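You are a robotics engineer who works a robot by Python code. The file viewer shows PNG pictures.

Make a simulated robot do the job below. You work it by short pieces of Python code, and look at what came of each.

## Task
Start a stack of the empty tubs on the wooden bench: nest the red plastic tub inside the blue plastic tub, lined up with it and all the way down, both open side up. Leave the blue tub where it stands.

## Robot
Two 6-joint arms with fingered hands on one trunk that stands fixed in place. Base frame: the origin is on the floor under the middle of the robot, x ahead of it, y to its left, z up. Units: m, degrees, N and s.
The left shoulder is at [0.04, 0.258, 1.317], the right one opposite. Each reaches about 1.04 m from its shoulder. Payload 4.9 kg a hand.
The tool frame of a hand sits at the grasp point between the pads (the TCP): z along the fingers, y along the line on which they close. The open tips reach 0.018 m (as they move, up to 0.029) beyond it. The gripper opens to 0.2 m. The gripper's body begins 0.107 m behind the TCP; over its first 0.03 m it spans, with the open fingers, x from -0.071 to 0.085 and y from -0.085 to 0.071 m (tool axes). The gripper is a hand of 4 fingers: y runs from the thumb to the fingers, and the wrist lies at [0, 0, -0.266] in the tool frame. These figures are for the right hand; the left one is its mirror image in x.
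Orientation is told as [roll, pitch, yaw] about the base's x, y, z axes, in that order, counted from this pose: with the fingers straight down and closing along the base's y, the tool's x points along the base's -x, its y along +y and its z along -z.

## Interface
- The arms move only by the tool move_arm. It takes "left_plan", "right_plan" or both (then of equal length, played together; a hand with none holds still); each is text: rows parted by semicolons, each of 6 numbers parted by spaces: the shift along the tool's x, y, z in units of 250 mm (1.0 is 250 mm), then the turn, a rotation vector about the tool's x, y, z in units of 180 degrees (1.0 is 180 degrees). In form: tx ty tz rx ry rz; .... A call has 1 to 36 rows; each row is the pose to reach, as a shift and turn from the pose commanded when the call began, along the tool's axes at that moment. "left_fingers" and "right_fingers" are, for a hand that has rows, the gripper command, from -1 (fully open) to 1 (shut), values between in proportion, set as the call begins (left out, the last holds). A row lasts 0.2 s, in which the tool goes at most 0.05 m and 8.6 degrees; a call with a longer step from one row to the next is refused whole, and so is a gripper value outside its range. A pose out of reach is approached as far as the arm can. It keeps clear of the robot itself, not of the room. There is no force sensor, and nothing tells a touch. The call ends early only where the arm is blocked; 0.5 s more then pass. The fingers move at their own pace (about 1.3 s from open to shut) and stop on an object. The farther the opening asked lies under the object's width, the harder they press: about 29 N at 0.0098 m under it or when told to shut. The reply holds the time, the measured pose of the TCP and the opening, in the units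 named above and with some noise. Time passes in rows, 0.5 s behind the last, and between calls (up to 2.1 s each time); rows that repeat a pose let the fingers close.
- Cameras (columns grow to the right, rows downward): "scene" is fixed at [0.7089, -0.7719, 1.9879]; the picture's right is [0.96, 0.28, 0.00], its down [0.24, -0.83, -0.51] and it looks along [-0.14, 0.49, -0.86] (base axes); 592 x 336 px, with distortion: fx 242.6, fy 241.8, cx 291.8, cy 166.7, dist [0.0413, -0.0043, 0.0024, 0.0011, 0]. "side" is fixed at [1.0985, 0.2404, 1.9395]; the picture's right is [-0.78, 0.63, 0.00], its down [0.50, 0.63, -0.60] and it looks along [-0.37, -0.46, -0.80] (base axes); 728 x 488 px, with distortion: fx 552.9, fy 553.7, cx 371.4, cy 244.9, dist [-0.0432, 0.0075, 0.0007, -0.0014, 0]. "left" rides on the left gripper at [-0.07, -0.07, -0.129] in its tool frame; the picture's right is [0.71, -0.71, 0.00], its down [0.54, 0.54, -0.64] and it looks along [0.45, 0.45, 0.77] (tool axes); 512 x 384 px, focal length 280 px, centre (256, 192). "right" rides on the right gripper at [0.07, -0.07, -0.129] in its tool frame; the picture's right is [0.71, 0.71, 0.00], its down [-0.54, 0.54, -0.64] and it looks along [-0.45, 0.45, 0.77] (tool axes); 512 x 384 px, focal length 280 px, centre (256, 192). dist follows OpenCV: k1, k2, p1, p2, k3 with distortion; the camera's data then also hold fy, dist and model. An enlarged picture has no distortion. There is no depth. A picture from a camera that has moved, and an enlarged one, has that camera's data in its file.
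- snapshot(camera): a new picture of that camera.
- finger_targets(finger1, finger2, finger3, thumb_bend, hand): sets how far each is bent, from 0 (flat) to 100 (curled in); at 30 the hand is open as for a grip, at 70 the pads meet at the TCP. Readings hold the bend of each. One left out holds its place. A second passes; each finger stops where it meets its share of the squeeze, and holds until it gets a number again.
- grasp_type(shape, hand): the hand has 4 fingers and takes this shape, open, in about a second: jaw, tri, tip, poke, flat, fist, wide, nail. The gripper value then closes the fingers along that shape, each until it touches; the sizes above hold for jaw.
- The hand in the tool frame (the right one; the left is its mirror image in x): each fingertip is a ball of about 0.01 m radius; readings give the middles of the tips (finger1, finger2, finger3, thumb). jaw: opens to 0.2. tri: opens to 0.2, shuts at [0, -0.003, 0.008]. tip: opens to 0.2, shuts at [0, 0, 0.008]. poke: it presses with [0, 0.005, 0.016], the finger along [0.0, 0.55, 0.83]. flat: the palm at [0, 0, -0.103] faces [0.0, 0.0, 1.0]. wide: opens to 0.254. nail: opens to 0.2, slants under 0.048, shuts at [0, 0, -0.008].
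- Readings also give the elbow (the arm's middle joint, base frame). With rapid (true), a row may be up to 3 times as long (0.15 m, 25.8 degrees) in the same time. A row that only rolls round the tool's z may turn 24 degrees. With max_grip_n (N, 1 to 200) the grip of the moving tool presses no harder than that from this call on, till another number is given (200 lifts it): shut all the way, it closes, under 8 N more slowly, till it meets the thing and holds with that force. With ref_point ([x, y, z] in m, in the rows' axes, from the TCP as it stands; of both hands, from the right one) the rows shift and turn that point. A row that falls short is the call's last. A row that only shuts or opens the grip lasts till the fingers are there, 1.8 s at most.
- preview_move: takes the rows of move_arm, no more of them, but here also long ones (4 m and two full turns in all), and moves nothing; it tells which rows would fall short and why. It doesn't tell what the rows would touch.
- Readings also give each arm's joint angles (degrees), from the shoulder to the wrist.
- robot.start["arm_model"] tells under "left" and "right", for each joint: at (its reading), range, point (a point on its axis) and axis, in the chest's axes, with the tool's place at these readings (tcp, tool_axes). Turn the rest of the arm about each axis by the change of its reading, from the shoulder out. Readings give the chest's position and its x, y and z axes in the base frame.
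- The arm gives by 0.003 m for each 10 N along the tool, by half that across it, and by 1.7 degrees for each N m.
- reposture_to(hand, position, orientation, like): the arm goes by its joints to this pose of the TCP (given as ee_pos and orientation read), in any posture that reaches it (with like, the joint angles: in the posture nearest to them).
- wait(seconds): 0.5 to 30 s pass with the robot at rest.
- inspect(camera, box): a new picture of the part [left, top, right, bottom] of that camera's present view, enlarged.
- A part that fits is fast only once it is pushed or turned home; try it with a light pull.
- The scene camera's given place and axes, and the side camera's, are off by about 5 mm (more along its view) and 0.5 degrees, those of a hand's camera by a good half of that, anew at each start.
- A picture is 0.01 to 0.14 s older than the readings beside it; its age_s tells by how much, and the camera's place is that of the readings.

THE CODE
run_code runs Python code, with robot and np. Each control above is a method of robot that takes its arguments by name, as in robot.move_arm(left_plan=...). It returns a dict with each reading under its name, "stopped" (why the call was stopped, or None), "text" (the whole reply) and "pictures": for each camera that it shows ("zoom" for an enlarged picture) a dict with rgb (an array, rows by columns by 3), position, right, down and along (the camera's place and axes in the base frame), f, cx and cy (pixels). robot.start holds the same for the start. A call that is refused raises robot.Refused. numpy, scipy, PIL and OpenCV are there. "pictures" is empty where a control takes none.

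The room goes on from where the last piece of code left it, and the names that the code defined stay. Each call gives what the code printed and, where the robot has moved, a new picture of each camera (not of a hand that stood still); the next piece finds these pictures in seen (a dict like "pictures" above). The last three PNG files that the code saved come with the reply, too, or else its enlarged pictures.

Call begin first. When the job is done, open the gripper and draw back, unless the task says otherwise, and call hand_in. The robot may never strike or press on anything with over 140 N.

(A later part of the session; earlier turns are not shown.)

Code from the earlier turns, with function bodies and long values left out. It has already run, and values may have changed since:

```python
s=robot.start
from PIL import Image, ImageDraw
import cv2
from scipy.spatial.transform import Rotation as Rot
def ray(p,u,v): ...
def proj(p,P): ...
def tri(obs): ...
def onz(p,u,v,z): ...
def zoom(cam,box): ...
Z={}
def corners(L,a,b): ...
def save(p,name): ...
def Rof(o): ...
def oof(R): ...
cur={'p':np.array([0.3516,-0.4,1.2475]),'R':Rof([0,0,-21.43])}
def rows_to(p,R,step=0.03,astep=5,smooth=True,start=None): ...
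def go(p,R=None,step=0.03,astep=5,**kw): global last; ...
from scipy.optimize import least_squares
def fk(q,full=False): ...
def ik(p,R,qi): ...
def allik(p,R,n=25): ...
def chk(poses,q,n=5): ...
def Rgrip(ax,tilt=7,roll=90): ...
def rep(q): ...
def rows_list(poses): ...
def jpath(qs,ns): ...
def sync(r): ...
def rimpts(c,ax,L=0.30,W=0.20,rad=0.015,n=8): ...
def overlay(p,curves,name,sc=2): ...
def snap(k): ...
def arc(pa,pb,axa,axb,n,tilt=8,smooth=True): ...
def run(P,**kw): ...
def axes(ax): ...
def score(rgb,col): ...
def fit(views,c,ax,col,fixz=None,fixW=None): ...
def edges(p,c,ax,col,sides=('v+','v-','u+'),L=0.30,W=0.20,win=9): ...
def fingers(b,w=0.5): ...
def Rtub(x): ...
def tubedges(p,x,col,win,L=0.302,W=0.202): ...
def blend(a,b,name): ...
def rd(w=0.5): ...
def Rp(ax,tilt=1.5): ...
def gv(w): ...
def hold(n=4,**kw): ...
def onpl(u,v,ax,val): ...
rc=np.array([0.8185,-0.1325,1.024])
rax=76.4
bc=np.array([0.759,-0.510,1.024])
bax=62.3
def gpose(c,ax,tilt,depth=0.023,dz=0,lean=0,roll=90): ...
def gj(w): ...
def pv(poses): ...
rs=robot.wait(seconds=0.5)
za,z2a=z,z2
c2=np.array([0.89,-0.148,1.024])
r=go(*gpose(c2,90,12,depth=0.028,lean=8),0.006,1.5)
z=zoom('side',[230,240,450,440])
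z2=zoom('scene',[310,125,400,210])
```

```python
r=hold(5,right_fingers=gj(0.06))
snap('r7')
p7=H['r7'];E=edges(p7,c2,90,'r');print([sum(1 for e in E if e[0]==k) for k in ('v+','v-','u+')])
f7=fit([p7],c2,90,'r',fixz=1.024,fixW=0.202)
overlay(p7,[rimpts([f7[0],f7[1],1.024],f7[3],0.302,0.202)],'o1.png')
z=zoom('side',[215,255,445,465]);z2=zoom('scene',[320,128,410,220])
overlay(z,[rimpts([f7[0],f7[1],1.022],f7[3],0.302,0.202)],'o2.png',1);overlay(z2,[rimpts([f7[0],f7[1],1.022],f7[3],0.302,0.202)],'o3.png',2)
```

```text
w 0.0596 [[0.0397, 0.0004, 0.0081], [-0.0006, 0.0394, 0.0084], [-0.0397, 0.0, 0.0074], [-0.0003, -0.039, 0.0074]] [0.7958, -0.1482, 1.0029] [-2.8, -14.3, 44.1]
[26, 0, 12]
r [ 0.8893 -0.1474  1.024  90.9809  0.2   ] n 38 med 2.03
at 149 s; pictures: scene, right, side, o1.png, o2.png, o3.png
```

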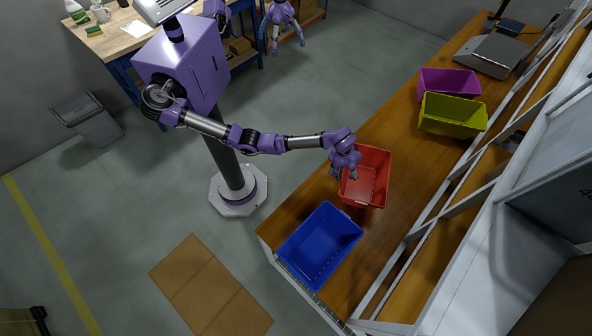

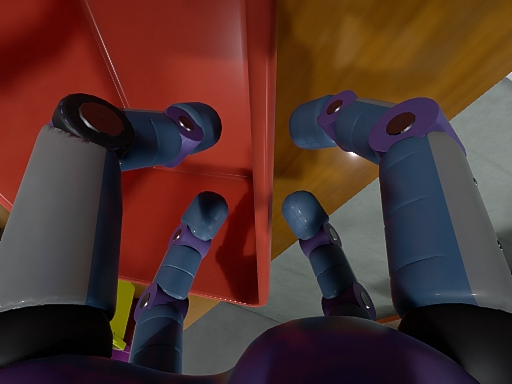

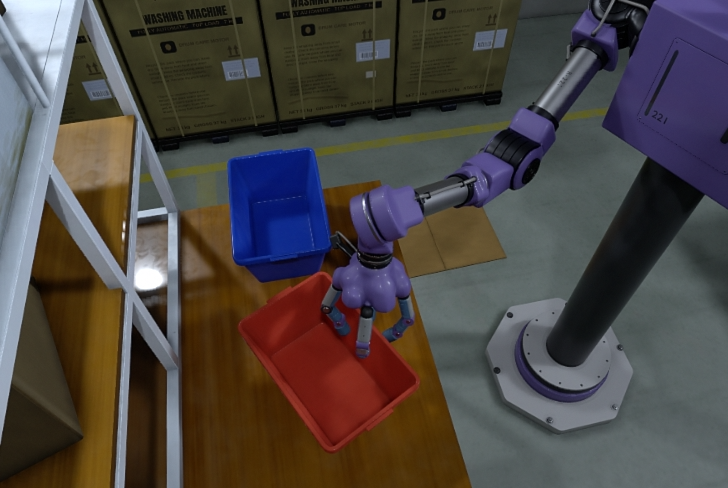

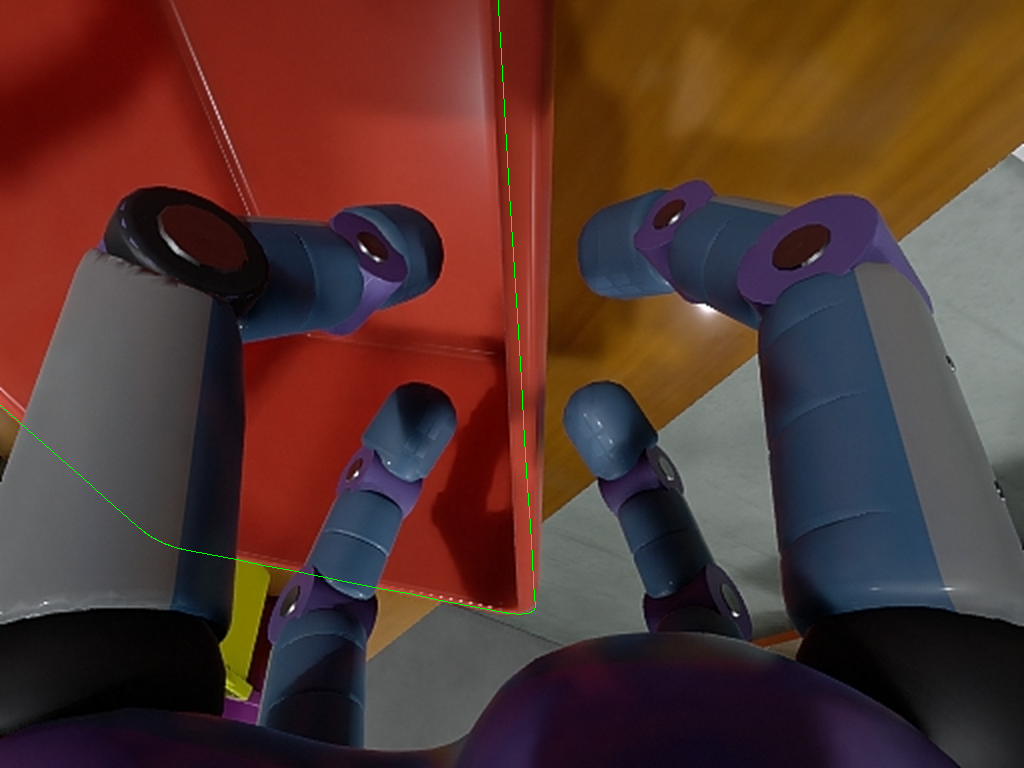

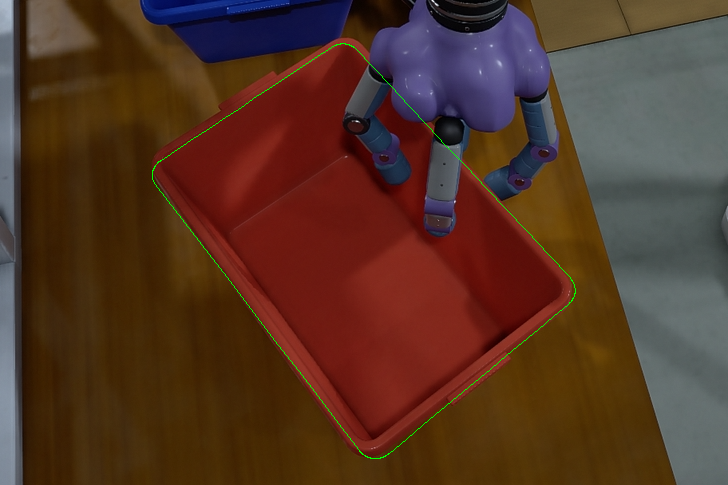

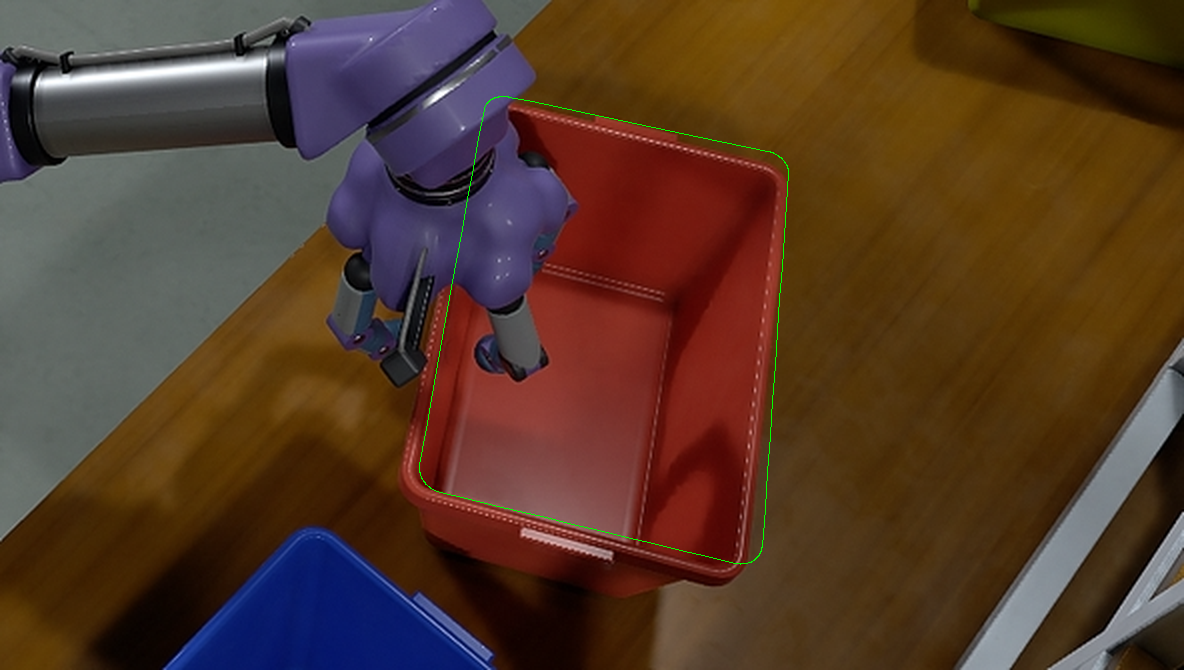

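```python
def rrect(hl,hw,rad,z,n=6):
    out=[]
    for k,(su,sv) in enumerate([(1,1),(-1,1),(-1,-1),(1,-1)]):
        for t in np.linspace(0,np.pi/2,n)+k*np.pi/2: out.append([su*(hl-rad)+rad*np.cos(t),sv*(hw-rad)+rad*np.sin(t),z])
    return np.array(out)
SH=dict(hl=.151,hw=.101,rad=.018,hs=.013,Ht=.137,bl=.123,bw=.073,br=.012)
def parts(S):
    rim=np.vstack([rrect(S['hl']-.002,S['hw']-.002,S['rad']-.002,0),rrect(S['hl'],S['hw'],S['rad'],-.002),rrect(S['hl'],S['hw'],S['rad'],-S['hs'])])
    body=np.vstack([rrect(S['hl']-.005,S['hw']-.005,.013,-.002),rrect(S['bl'],S['bw'],S['br'],-S['Ht']+.003),rrect(S['bl']-.003,S['bw']-.003,S['br']-.003,-S['Ht'])])
    return [rim,body]
def sdist(poly,Q):
    h=cv2.convexHull(poly.astype(np.float32),returnPoints=False)[:,0];A=poly[h];B_=np.roll(A,-1,0);e=B_-A;L=np.linalg.norm(e,axis=1);k=L>1e-6;A,e,L=A[k],e[k],L[k]
    n=np.stack([e[:,1],-e[:,0]],1)/L[:,None];n*=np.sign(((A-A.mean(0))*n).sum(1))[:,None]
    return ((Q[:,None,:]-A[None])*n[None]).sum(2).max(1)
def outline(p,col,step=3):
    f=cv2.GaussianBlur(p['rgb'].astype(np.float32),(0,0),0.7);R_,G,B_=f[...,0],f[...,1],f[...,2];S=f.sum(2)+15
    red=((R_+B_-2*G)/S>0.17)&(R_>1.5*B_);blue=((B_-R_-G)/S>0.15)
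    robot_=((B_>1.2*G)&(B_>R_*0.9)&~blue)|((B_>1.3*R_)&(G>1.1*R_)&~blue)
    robot_=cv2.morphologyEx(robot_.astype(np.uint8),cv2.MORPH_OPEN,np.ones((5,5)))
    m=(red if col=='r' else blue).astype(np.uint8);m=cv2.morphologyEx(m,cv2.MORPH_CLOSE,np.ones((3,3)))
    cs,_=cv2.findContours(cv2.resize(m,None,fx=2,fy=2,interpolation=cv2.INTER_NEAREST),cv2.RETR_EXTERNAL,cv2.CHAIN_APPROX_NONE)
    cs=[c[:,0] for c in cs if cv2.contourArea(c)>4000]
    Q=(np.vstack(cs)[::2*step]+0.5)/2;h,w=m.shape
    bad=cv2.dilate(robot_,np.ones((9,9)))>0;qi=Q.astype(int)
    return Q[(Q[:,0]>3)&(Q[:,0]<w-3)&(Q[:,1]>3)&(Q[:,1]<h-3)&~bad[qi[:,1],qi[:,0]]]
CAL={'side':np.zeros(6),'scene':np.zeros(6)}
def cal(p,name,d=None):
    d=CAL[name] if d is None else d;Rr=Rot.from_rotvec(np.radians(d[3:])).as_matrix();q=dict(p)
    q['position']=p['position']+d[:3]/1000
    for k in('right','down','along'): q[k]=Rr@p[k]
    return q
def resid(p,Q,x,S=None):
    Rr=Rtub(x);c=np.array(x[:3]);d=np.min([sdist(proj(p,P@Rr.T+c),Q) for P in parts(S or SH)],0)
    return d*((c-p['position'])@p['along'])/p['f']*1000
data=[('side',Z['side_r'],'r',0),('scene',Z['scene_r'],'r',0),('side',Z['side_b'],'b',1),('scene',Z['scene_b'],'b',1),('side',za,'r',2),('scene',z2a,'r',2)]
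known=np.array([[.809,-.1024,1.024,94.5],[.759,-.510,1.024,62.3],[.8185,-.1325,1.024,76.4]])
Qs=[outline(p,c) for _,p,c,_ in data];keys=['hl','hw','rad','hs','Ht','bl','bw']
def unpack(v):
    S=dict(SH);S.update({k:SH[k]+v[12+i]/1000 for i,k in enumerate(keys)});dk=v[19:].reshape(3,3)
    K=known.copy();K[:,:2]+=dk[:,:2]/1000;K[:,3]+=dk[:,2]
    return {'side':v[:6],'scene':v[6:12]},S,K
def rr_(v):
    C,S,K=unpack(v)
    o=[resid(cal(p,n,C[n]),Q,[*K[k],0,0],S) for (n,p,c,k),Q in zip(data,Qs)]
    o=np.concatenate(o);o=np.sign(o)*np.sqrt(np.log1p((o/0.8)**2))*0.35
    return np.r_[o,v[:12]/np.tile([5,5,5,.5,.5,.5],2),v[12:19]/5,v[19:]/np.tile([1.5,1.5,.3],3)]
v=np.zeros(28)
def rr0(v):
    C,S,K=unpack(v);o=np.concatenate([resid(cal(p,n,C[n]),Q,[*K[k],0,0],S) for (n,p,c,k),Q in zip(data,Qs)]);o=np.sign(o)*np.sqrt(np.log1p((o/3)**2))
    return np.r_[o,v[:12]/np.tile([5,5,5,.5,.5,.5],2),v[12:19]/2,v[19:]/np.tile([1.5,1.5,.3],3)]
v=least_squares(rr0,v,diff_step=None,max_nfev=20).x;v=least_squares(rr_,v,max_nfev=25).x
C,S,K=unpack(v);print(C,{k:round(x,4) for k,x in S.items()},K)
for (n,p,c,k),Q in zip(data,Qs): print(n,c,len(Q),np.median(np.abs(resid(cal(p,n,C[n]),Q,[*K[k],0,0],S))).round(2))
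CAL.update(C);SH.update(S)
def draw(p,xs,name,sc=1.5):
    im=Image.fromarray(p['rgb']).resize((int(p['rgb'].shape[1]*sc),int(p['rgb'].shape[0]*sc)),Image.LANCZOS);d=ImageDraw.Draw(im)
    for x in xs:
        for Cc in [rrect(SH['hl'],SH['hw'],SH['rad'],-.002),rrect(SH['bl'],SH['bw'],SH['br'],-SH['Ht']+.003)]:
            uv=proj(p,Cc@Rtub(x).T+x[:3])*sc;d.line([tuple(a) for a in uv]+[tuple(uv[0])],fill=(0,255,0))
    im.save(name)
def fit6(z,z2,x0,col='r',free=(0,1,2,3,4,5),clip=None):
    V=[(cal(z,'side'),outline(z,col)),(cal(z2,'scene'),outline(z2,col))];x=np.array(x0,float);free=list(free);sc=np.array([.001,.001,.001,.4,.4,.4])
    for fs in (4,1.5,0.7):
        def f(y):
            xx=x.copy();xx[free]+=y*sc[free];return np.concatenate([resid(p,Q,xx) for p,Q in V])
        r_=least_squares(f,np.zeros(len(free)),loss='cauchy',f_scale=fs,max_nfev=30);x[free]+=r_.x*sc[free]
    print(col,x,'med',np.median(np.abs(r_.fun)).round(2),'n',len(r_.fun));return x
xr=fit6(z,z2,[.887,-.148,1.024,89.3,0,0]);draw(cal(z,'side'),[xr],'o1.png');draw(cal(z2,'scene'),[xr],'o2.png')
```

```text
{'side': array([-1.1952,  4.8842, -7.8407, -0.2513, -0.0126, -0.0463]), 'scene': array([ 3.0864,  9.0009,  0.4792, -0.1965, -0.0577,  0.0399])} {'hl': np.float64(0.1509), 'hw': np.float64(0.1015), 'rad': np.float64(0.0193), 'hs': np.float64(0.0197), 'Ht': np.float64(0.1329), 'bl': np.float64(0.1225), 'bw': np.float64(0.0683), 'br': 0.012} [[ 0.8099 -0.1026  1.024  94.4385]
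 [ 0.7578 -0.5118  1.024  62.334 ]
 [ 0.8186 -0.1317  1.024  76.5105]]
side r 467 0.36
scene r 338 0.61
side b 477 0.38
scene b 270 0.78
side r 478 0.74
scene r 339 1.03
r [ 0.8875 -0.1502  1.0245 89.3378 -0.6272  0.1751] med 0.62 n 703
at 149 s; pictures: o1.png, o2.png
```

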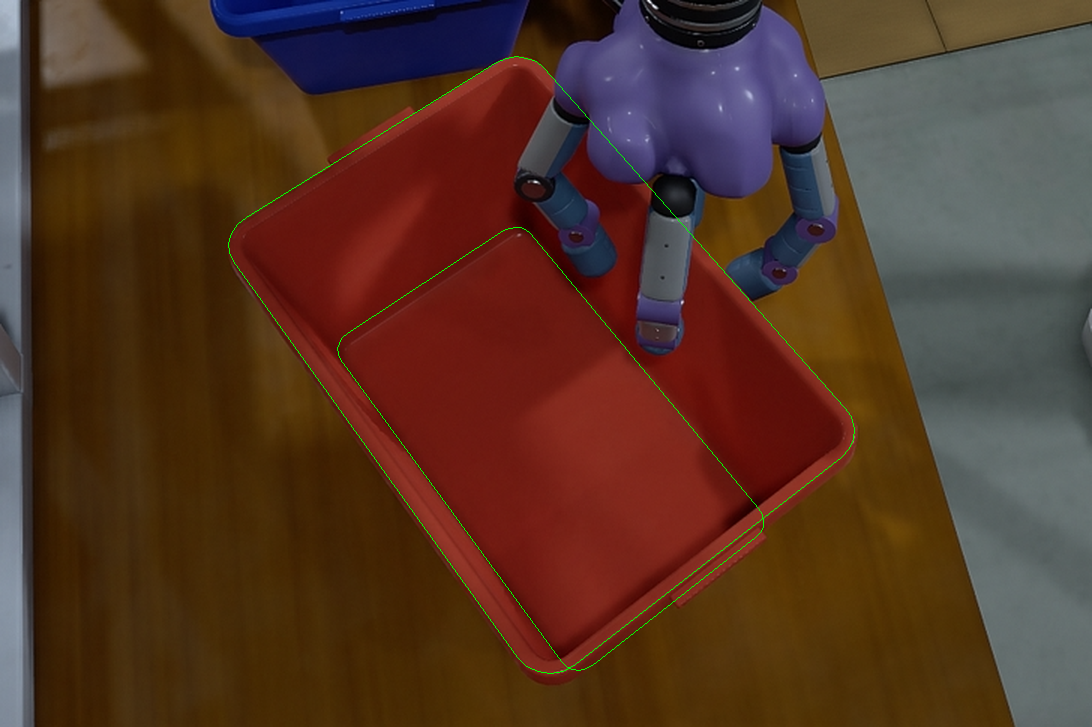

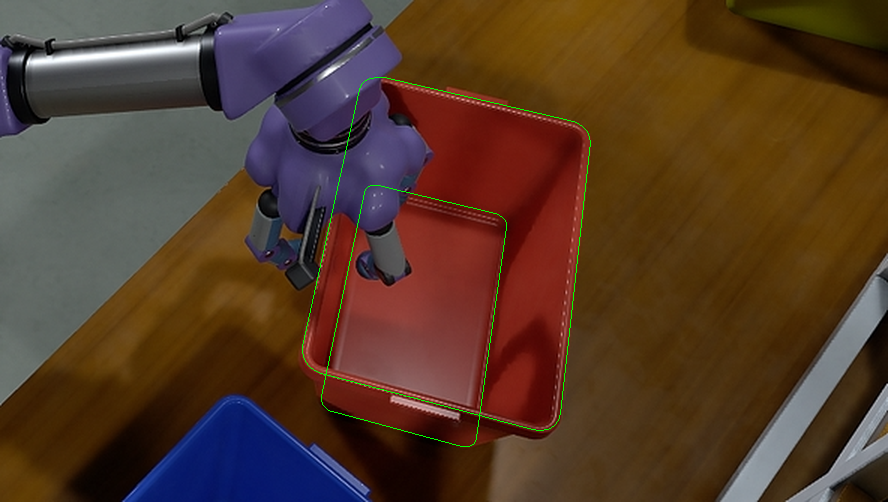

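```python
rc=np.array([0.8878,-0.1495,1.024]);rax=89.3;TL,LN=31,4
print(pv([gpose(rc,rax,TL,depth=0.026,lean=LN),gpose(rc,rax,TL,dz=0.17,lean=LN),gpose((0.85,-0.33,1.024),75,TL,dz=0.17,lean=LN),gpose(bc,bax,TL,dz=0.17,lean=LN),gpose(bc,bax,TL,dz=0.02,lean=LN)]))
r=hold(3,right_fingers=gj(0.07))
r=go(*gpose(rc,rax,TL,depth=0.026,lean=LN),0.01,3)
snap('r8');p8=H['r8']
cs=[rrect(0.151,0.1012,0.018,zz,8)@Rtub([0,0,0,rax,0,0]).T+rc for zz in (0,-0.015)]
z8=zoom('right',[130,60,390,330]);cs=[np.vstack([np.linspace(a,b,20) for a,b in zip(c,np.roll(c,-1,0))]) for c in cs]
overlay(z8,cs,'o1.png')
```

```text
every row is in reach
w 0.0693 [[0.044, -0.0003, 0.0077], [0.0, 0.044, 0.0077], [-0.0448, 0.0001, 0.0078], [-0.0002, -0.0436, 0.0077]] [0.7958, -0.1482, 1.0029] [-2.8, -14.3, 44.1]
pos [0.7902, -0.1469, 1.0062] ori [-20.0, -24.8, 47.4] err [-0.0019  0.0019  0.0014] [ 0.4 -0.2 -0.1] stopped None j [39.2, -11.9, 0.0, 81.6, 26.8, -109.1, -95.3]
at 153 s; pictures: scene, right, side, o1.png
```

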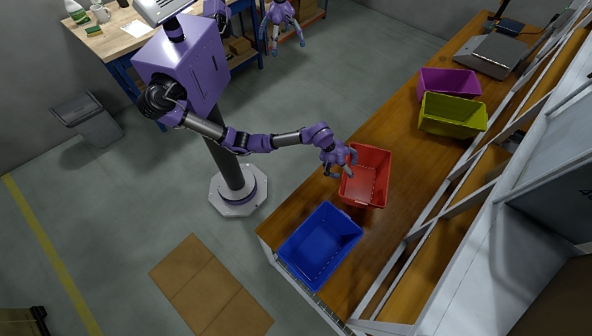

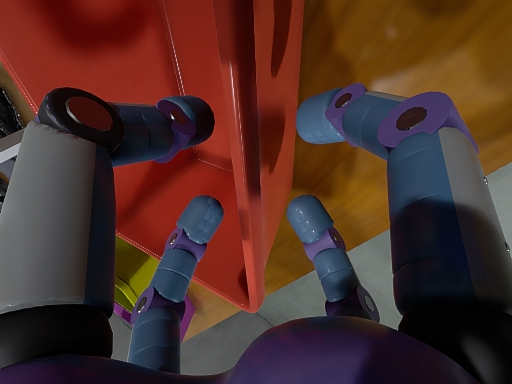

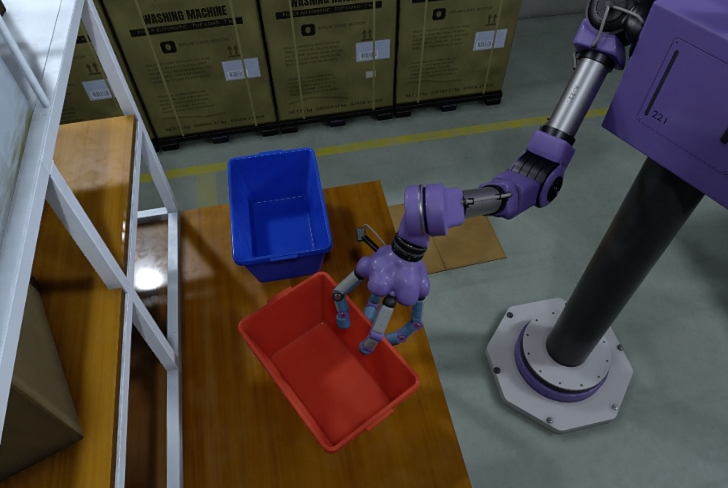

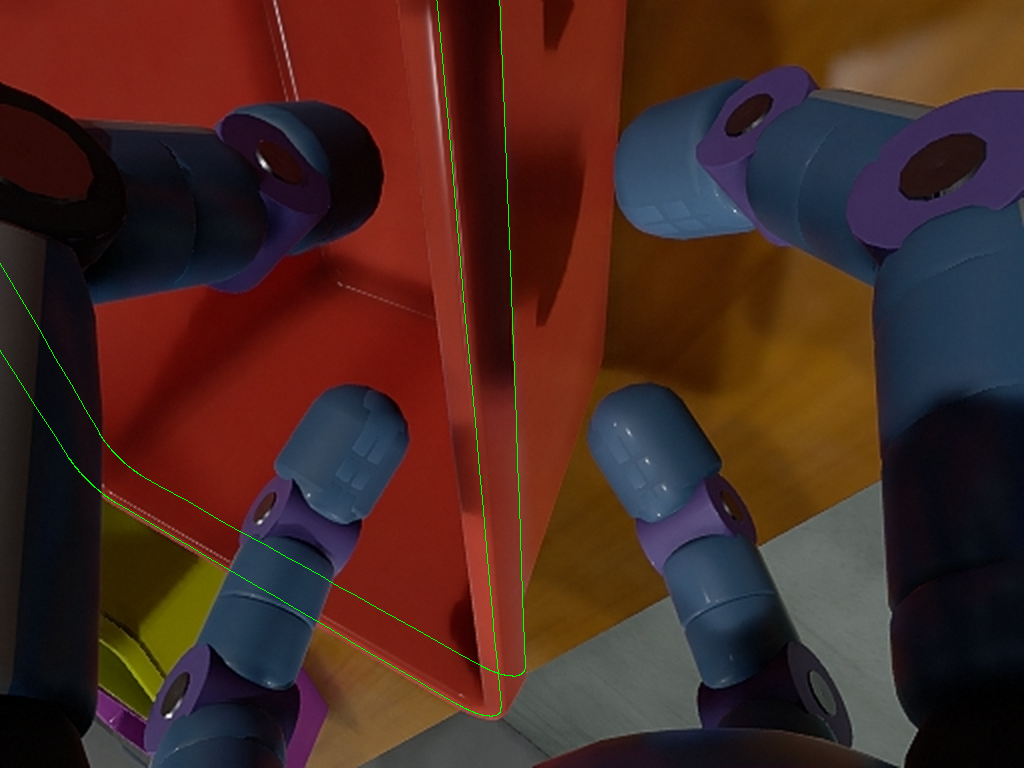

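```python
p,R=gpose(rc,rax,TL,depth=0.026,lean=LN);G0=p+np.array([0.0012,-0.0012,-0.0005])
r=go(G0,R,0.005)
r=hold(4,right_fingers=gj(0.035),max_grip_n=200)
r=hold(8,right_fingers=1.0)
def views(bs=[215,235,445,465],bc_=[320,122,410,220]): return zoom('side',bs),zoom('scene',bc_)
z,z2=views();x0=fit6(z,z2,[*rc,rax,0,0]);h0=robot.snapshot(camera='right')['pictures']['right']
r=go(G0+[0,0,0.012],R,0.003);print(r['right_fingertips'])
z,z2=views();x1=fit6(z,z2,x0+[0,0,0.008,0,0,0]);h1=robot.snapshot(camera='right')['pictures']['right']
draw(cal(z,'side'),[x1],'o1.png');draw(cal(z2,'scene'),[x1],'o2.png');blend(h0,h1,'o3.png')
```

```text
pos [0.7935, -0.1477, 1.0052] ori [-20.0, -24.8, 47.4] err [0.0002 0.0023 0.0009] [ 0.4 -0.2 -0.1] stopped None j [39.4, -11.7, 0.0, 81.3, 26.9, -109.0, -95.3]
w 0.0346 [[0.026, 0.0001, 0.0081], [-0.0008, 0.0265, 0.0085], [-0.0274, 0.0001, 0.0079], [-0.0001, -0.0275, 0.0076]] [0.7933, -0.1476, 1.0052] [-20.0, -24.8, 47.4]
w 0.007 [[0.0109, 0.0015, 0.0073], [0.0007, 0.0117, 0.0065], [-0.01, -0.0013, 0.0068], [0.0009, -0.011, 0.007]] [0.7922, -0.1486, 1.0036] [-19.5, -24.4, 47.3]
r [  0.8806  -0.1538   1.0417  86.6203 -10.5944  -0.064 ] med 0.82 n 629
pos [0.7912, -0.1481, 1.0166] ori [-19.9, -24.4, 47.5] err [-0.0021  0.0019  0.0003] [0.2 0.2 0. ] stopped None j [40.4, -11.8, 0.0, 81.6, 27.6, -111.1, -94.4]
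[[0.0109, 0.0015, 0.0073], [0.0007, 0.0117, 0.0065], [-0.0102, -0.0001, 0.0066], [0.0009, -0.011, 0.007]]
r [  0.88    -0.1537   1.0544  86.7172 -10.7568   0.1934] med 0.96 n 683
at 161 s; pictures: scene, right, side, o1.png, o2.png, o3.png
```

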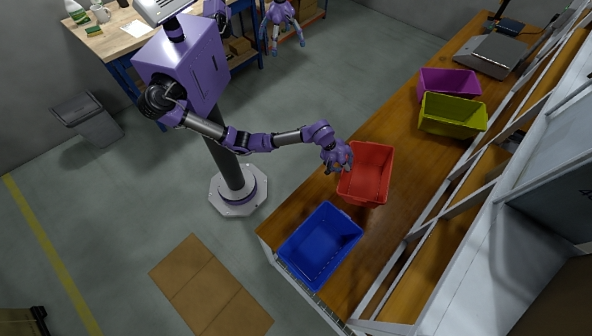

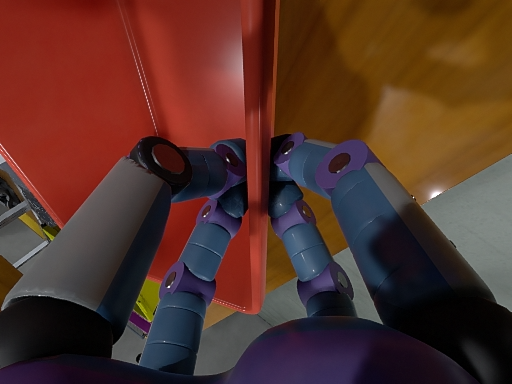

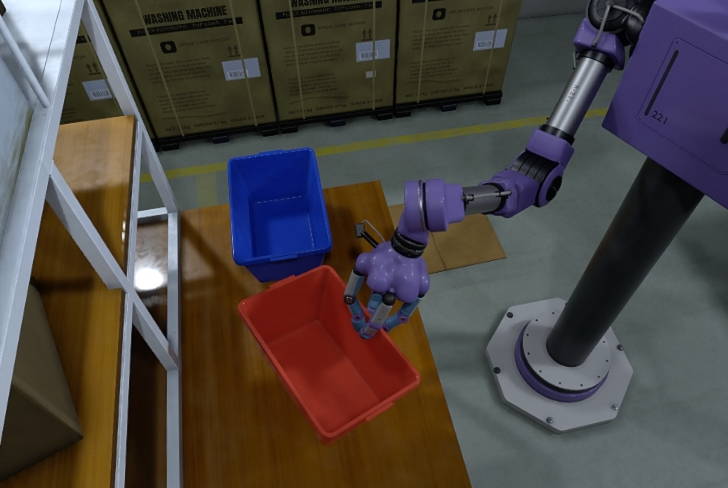

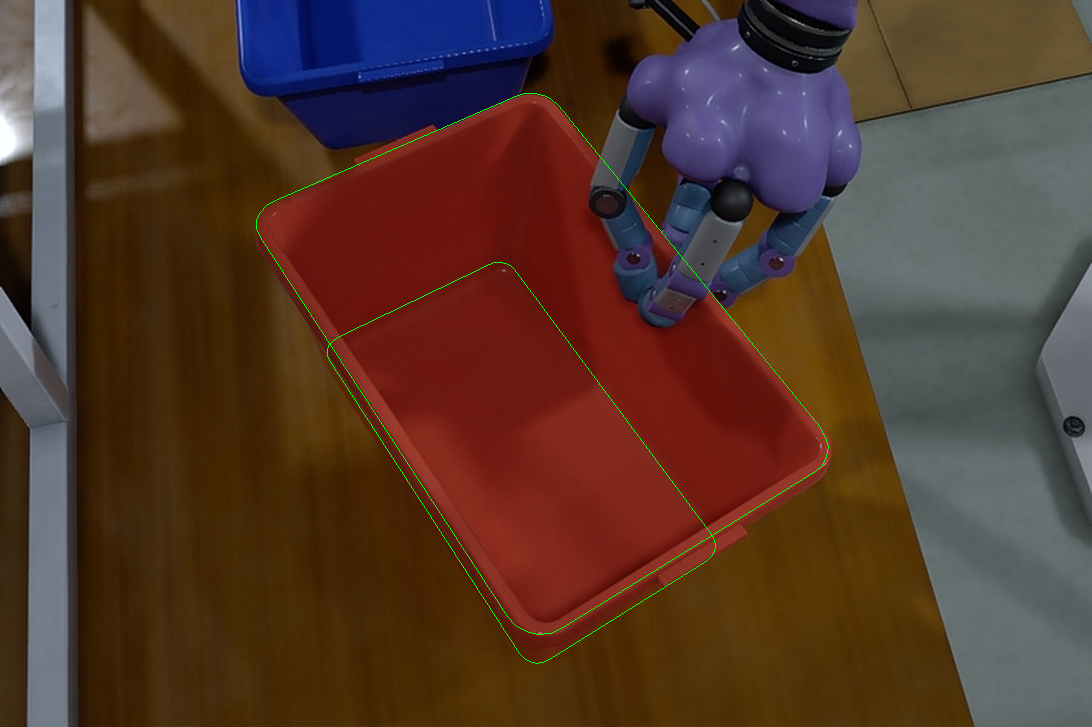

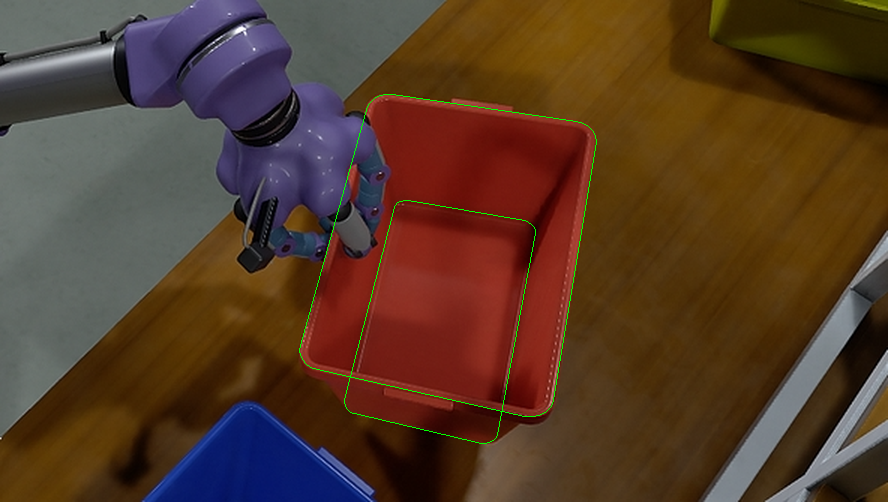

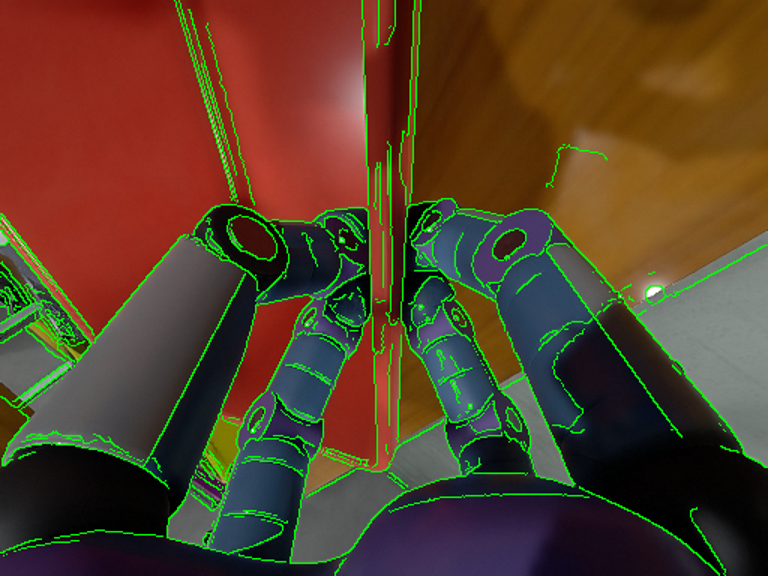

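```python
r=robot.wait(seconds=6);h2=robot.snapshot(camera='right')['pictures']['right'];blend(h1,h2,'o3.png')
z,z2=views();x1=fit6(z,z2,x1)
def rel(r,x):
    Rh=Rof(r['right_orientation']);return Rh.T@(np.array(x[:3])-np.array(r['right_ee_pos'])),Rh.T@Rtub(x)
REL=rel(r,x1);print(REL)
def hand_for(x):
    Rh=Rtub(x)@REL[1].T;return np.array(x[:3])-Rh@REL[0],Rh
def from_base(b,yaw,roll,pitch=0):
    x=np.array([0,0,0,yaw,roll,pitch],float);x[:3]=np.array(b)+Rtub(x)@[0,0,0.135];return x
def low(x): return (rrect(SH['bl'],SH['bw'],SH['br'],-0.136)@Rtub(x).T+x[:3])[:,2].min()
print('base now',x1[:3]-Rtub(x1)@[0,0,.135],low(x1))
bc=np.array([0.7582,-0.5112,1.024])
way=[from_base([0.905,-0.155,0.98],86.7,-10.7),from_base([0.915,-0.165,1.065],86.7,-10.7),from_base([0.89,-0.29,1.065],78,-10.7),from_base([0.84,-0.41,1.065],70,-10.7),from_base([bc[0]+.01,bc[1]-.005,1.062],62.3,-10),from_base([bc[0]+.005,bc[1]-.003,1.03],62.3,-5),from_base([bc[0],bc[1],0.99],62.3,0),from_base([bc[0],bc[1],0.92],62.3,0)]
q=r['right_joint angles']
for x in way:
    q,e=ik(*hand_for(x),q);print(x,'low %.3f'%low(x),q.round(0),'%.3f'%e)
print(pv([hand_for(x) for x in way]))
```

```text
r [  0.8794  -0.1532   1.0552  87.1    -11.7085   0.5107] med 1.01 n 691
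(array([-0.0668, -0.0685,  0.0118]), array([[-0.6991,  0.6522, -0.293 ],
       [ 0.7092,  0.6846, -0.1684],
       [ 0.0907, -0.3255, -0.9412]]))
base now [ 0.9067 -0.1558  0.923 ] 0.9071970402517191
[  0.88    -0.1536   1.1127  86.7    -10.7      0.    ] low 0.966 [  46.  -12.    0.   82.   34. -121.  -88.] 0.000
[  0.89    -0.1636   1.1977  86.7    -10.7      0.    ] low 1.051 [  56.  -10.    0.   79.   42. -131.  -81.] 0.000
[  0.8655  -0.2848   1.1977  78.     -10.7      0.    ] low 1.051 [  52.    0.    0.   86.   52. -138.  -72.] 0.000
[  0.8164  -0.4014   1.1977  70.     -10.7      0.    ] low 1.051 [  48.   14.    0.   94.   68. -146.  -59.] 0.000
[  0.7474  -0.5053   1.1949  62.3    -10.       0.    ] low 1.049 [  41.   31.    0.  102.   86. -150.  -45.] 0.000
[ 0.7528 -0.5087  1.1645 62.3    -5.      0.    ] low 1.023 [  42.   30.    0.   98.   90. -153.  -43.] 0.000
[ 0.7582 -0.5112  1.125  62.3     0.      0.    ] low 0.989 [  42.   29.    0.   93.   90. -154.  -44.] 0.000
[ 0.7582 -0.5112  1.055  62.3     0.      0.    ] low 0.919 [  35.   29.    0.   93.   78. -138.  -56.] 0.000
every row is in reach
at 167 s; pictures: scene, side, o3.png
```

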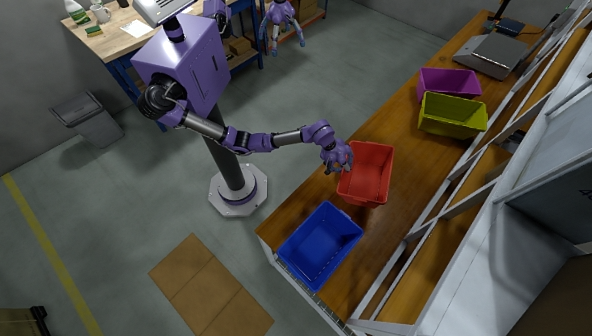

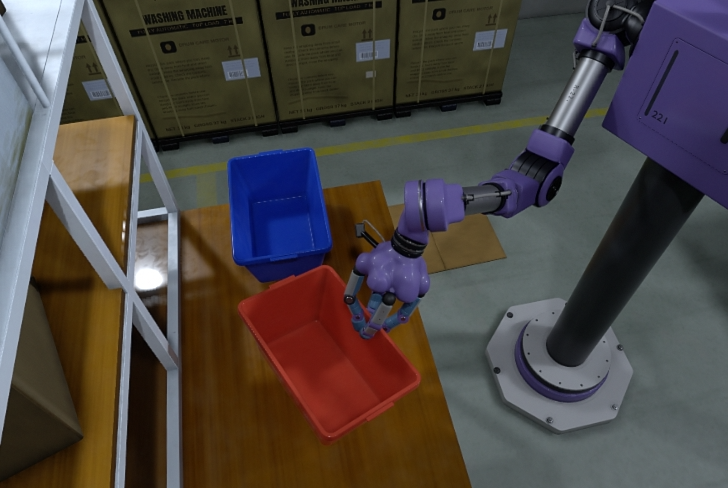

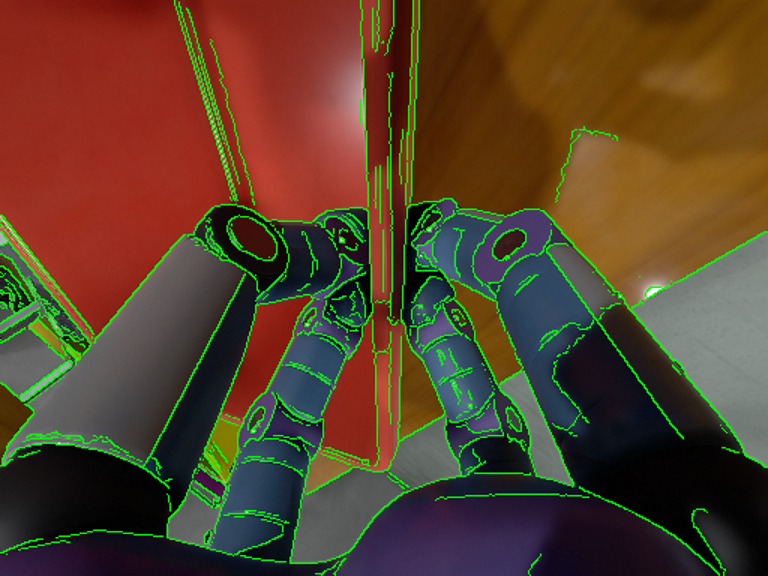

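```python
sync(r)
def follow(poses,step=0.015,astep=2.5,**kw):
    pts=[(cur['p'],cur['R'])]+list(poses);d=[0]
    for (a,Ra),(b,Rb) in zip(pts[:-1],pts[1:]):
        d.append(d[-1]+max(np.linalg.norm(b-a)/step,np.degrees(np.linalg.norm(Rot.from_matrix(Ra.T@Rb).as_rotvec()))/astep,1e-6))
    n=min(36,max(2,int(np.ceil(d[-1]*1.5))));t=np.arange(1,n+1)/n;t=(3*t*t-2*t**3)*d[-1];out=[]
    for s_ in t:
        i=min(np.searchsorted(d,s_,side='right')-1,len(pts)-2);f=(s_-d[i])/(d[i+1]-d[i]);(a,Ra),(b,Rb)=pts[i],pts[i+1]
        out.append((a+(b-a)*f,Ra@Rot.from_rotvec(Rot.from_matrix(Ra.T@Rb).as_rotvec()*f).as_matrix()))
    return run(out,**kw)
r=follow([hand_for(x) for x in way[:2]])
z,z2=views([195,185,450,440],[325,105,425,210]);x2=fit6(z,z2,way[1]);print(rel(r,x2))
h3=robot.snapshot(camera='right')['pictures']['right'];blend(h2,h3,'o3.png');draw(cal(z,'side'),[x2],'o1.png',1)
```

```text
pos [0.8014, -0.1588, 1.161] err [ 0.0002 -0.0011  0.0005] [-0.1 -0.2 -0.3] None [55.5, -10.1, 0.0, 78.7, 41.8, -131.1, -80.9]
r [  0.8896  -0.164    1.1978  86.8771 -10.4483   0.1725] med 0.92 n 641
(array([-0.067 , -0.0672,  0.0122]), array([[-0.694 ,  0.6554, -0.2981],
       [ 0.7146,  0.6778, -0.1733],
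       [ 0.0884, -0.3332, -0.9387]]))
at 170 s; pictures: scene, right, side, o3.png, o1.png
```

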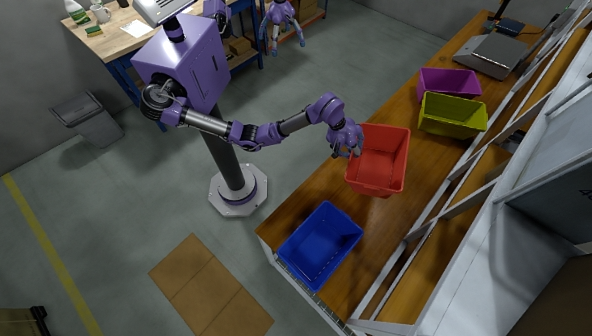

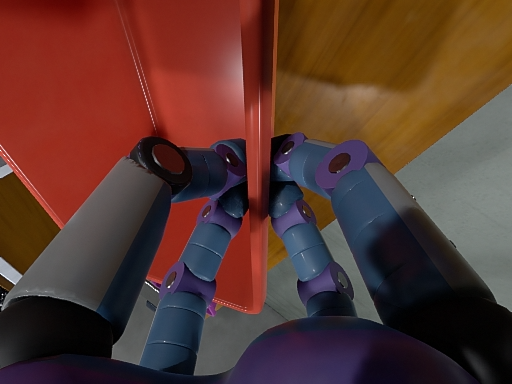

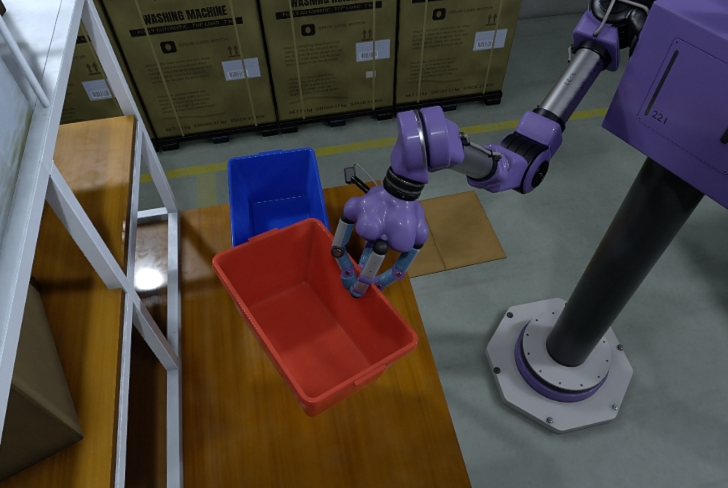

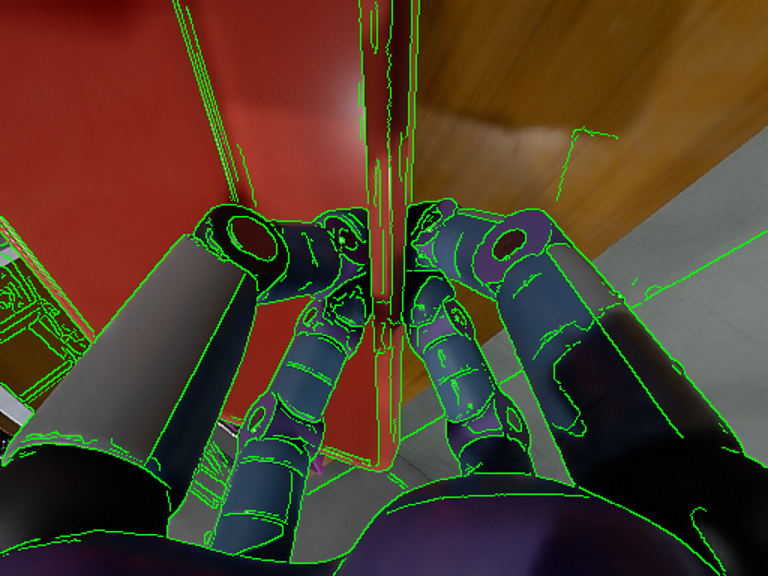

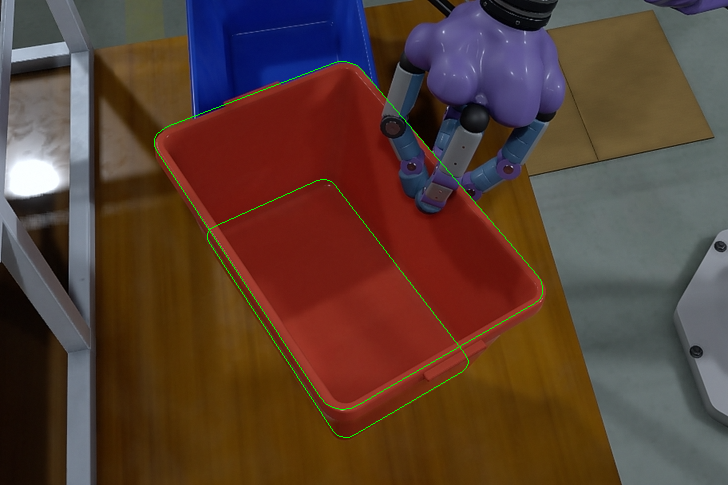

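```python
r=follow([hand_for(x) for x in way[2:5]],step=0.018)
robot.wait(seconds=0.5)
def boxes(xs,m=14):
    out=[]
    for nm in ('side','scene'):
        p=cal(s['pictures'][nm],nm);uv=np.vstack([proj(p,P@Rtub(x).T+x[:3]) for x in xs for P in parts(SH)]);mm=m if nm=='side' else m/2
        out.append([int(uv[:,0].min()-mm),int(uv[:,1].min()-mm),int(uv[:,0].max()+mm),int(uv[:,1].max()+mm)])
    return out
xb=np.array([*bc,62.3,0,0])
z,z2=views(*boxes([way[4],xb]));x3=fit6(z,z2,way[4]);print(rel(r,x3))
draw(cal(z,'side'),[x3,xb],'o1.png');draw(cal(z2,'scene'),[x3,xb],'o2.png')
```

```text
pos [0.6688, -0.4639, 1.1584] err [ 0.0002 -0.0008 -0.0005] [ 0.1 -0.1 -0.2] None [40.7, 31.6, 0.0, 102.4, 86.2, -149.5, -45.3]
r [ 0.7463 -0.503   1.194  63.0085 -9.8518 -0.2366] med 0.48 n 588
(array([-0.0668, -0.0649,  0.0113]), array([[-0.6906,  0.6617, -0.2918],
       [ 0.7187,  0.673 , -0.1746],
       [ 0.0809, -0.3303, -0.9404]]))
at 177 s; pictures: scene, right, side, o1.png, o2.png
```

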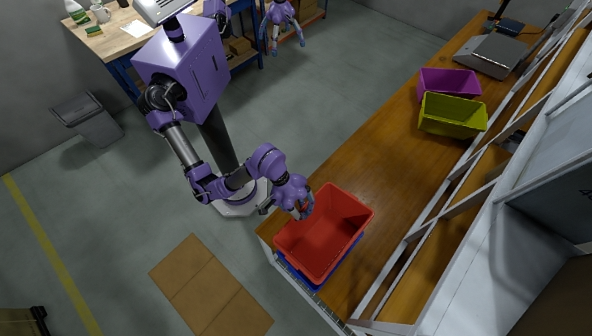

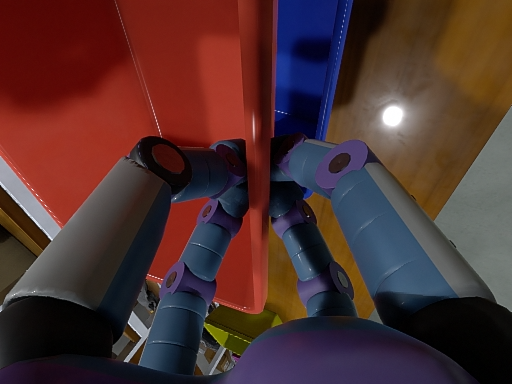

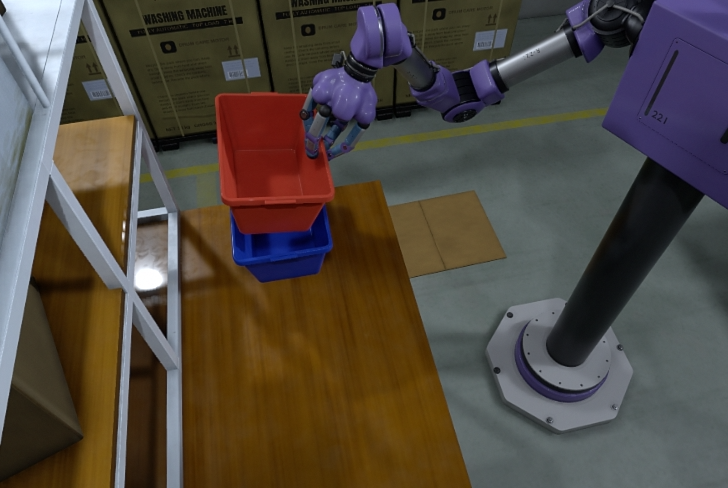

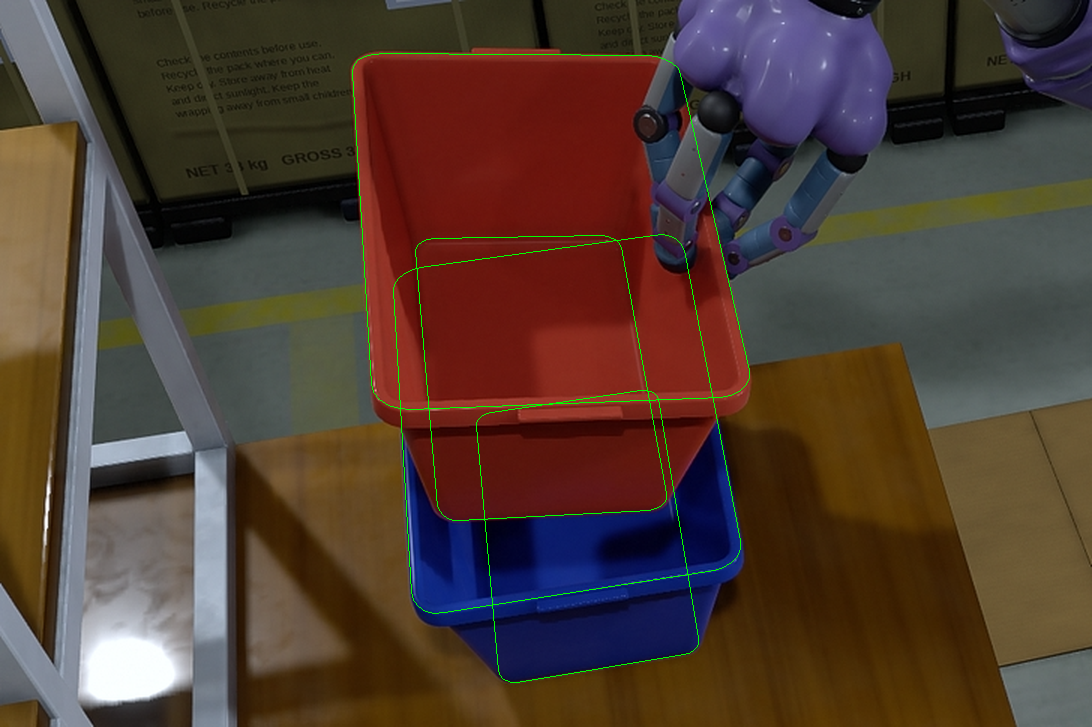

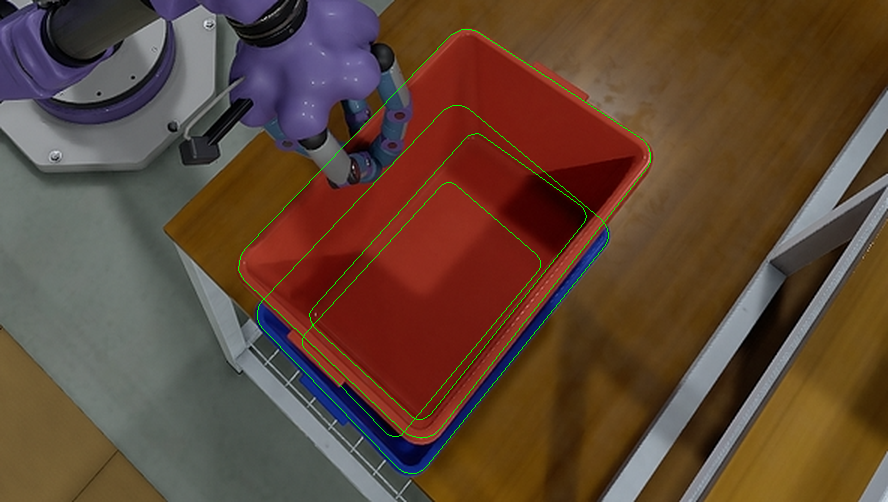

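```python
xb=fit6(Z['side_b'],Z['scene_b'],xb,'b',free=(0,1,3));bc=xb[:3].copy();bax=xb[3]
REL=rel(r,x3)
w2=[from_base([bc[0]+.005,bc[1]-.003,1.03],bax,-5),from_base([bc[0],bc[1],0.99],bax,0),from_base([bc[0],bc[1],0.97],bax,0)]
r=follow([hand_for(x) for x in w2],step=0.01,astep=1.5)
r=robot.wait(seconds=0.5)
BX=boxes([w2[-1],xb]);z,z2=views(*BX);x4=fit6(z,z2,w2[-1]);print(rel(r,x4))
draw(cal(z,'side'),[x4,xb],'o1.png');draw(cal(z2,'scene'),[x4,xb],'o2.png')
```

```text
b [ 0.7578 -0.5119  1.024  62.3415  0.      0.    ] med 0.52 n 747
pos [0.6769, -0.4707, 1.0842] err [ 0.0004 -0.001  -0.0006] [-0.1 -0.4 -0. ] None [39.8, 29.4, 0.0, 92.7, 84.6, -147.5, -48.5]
r [ 0.7586 -0.5138  1.1078 62.4085  1.3917  0.5678] med 0.77 n 621
(array([-0.068 , -0.0664,  0.0088]), array([[-0.6859,  0.6535, -0.3202],
       [ 0.7219,  0.6664, -0.1864],
       [ 0.0916, -0.359 , -0.9289]]))
at 180 s; pictures: scene, right, side, o1.png, o2.png
```

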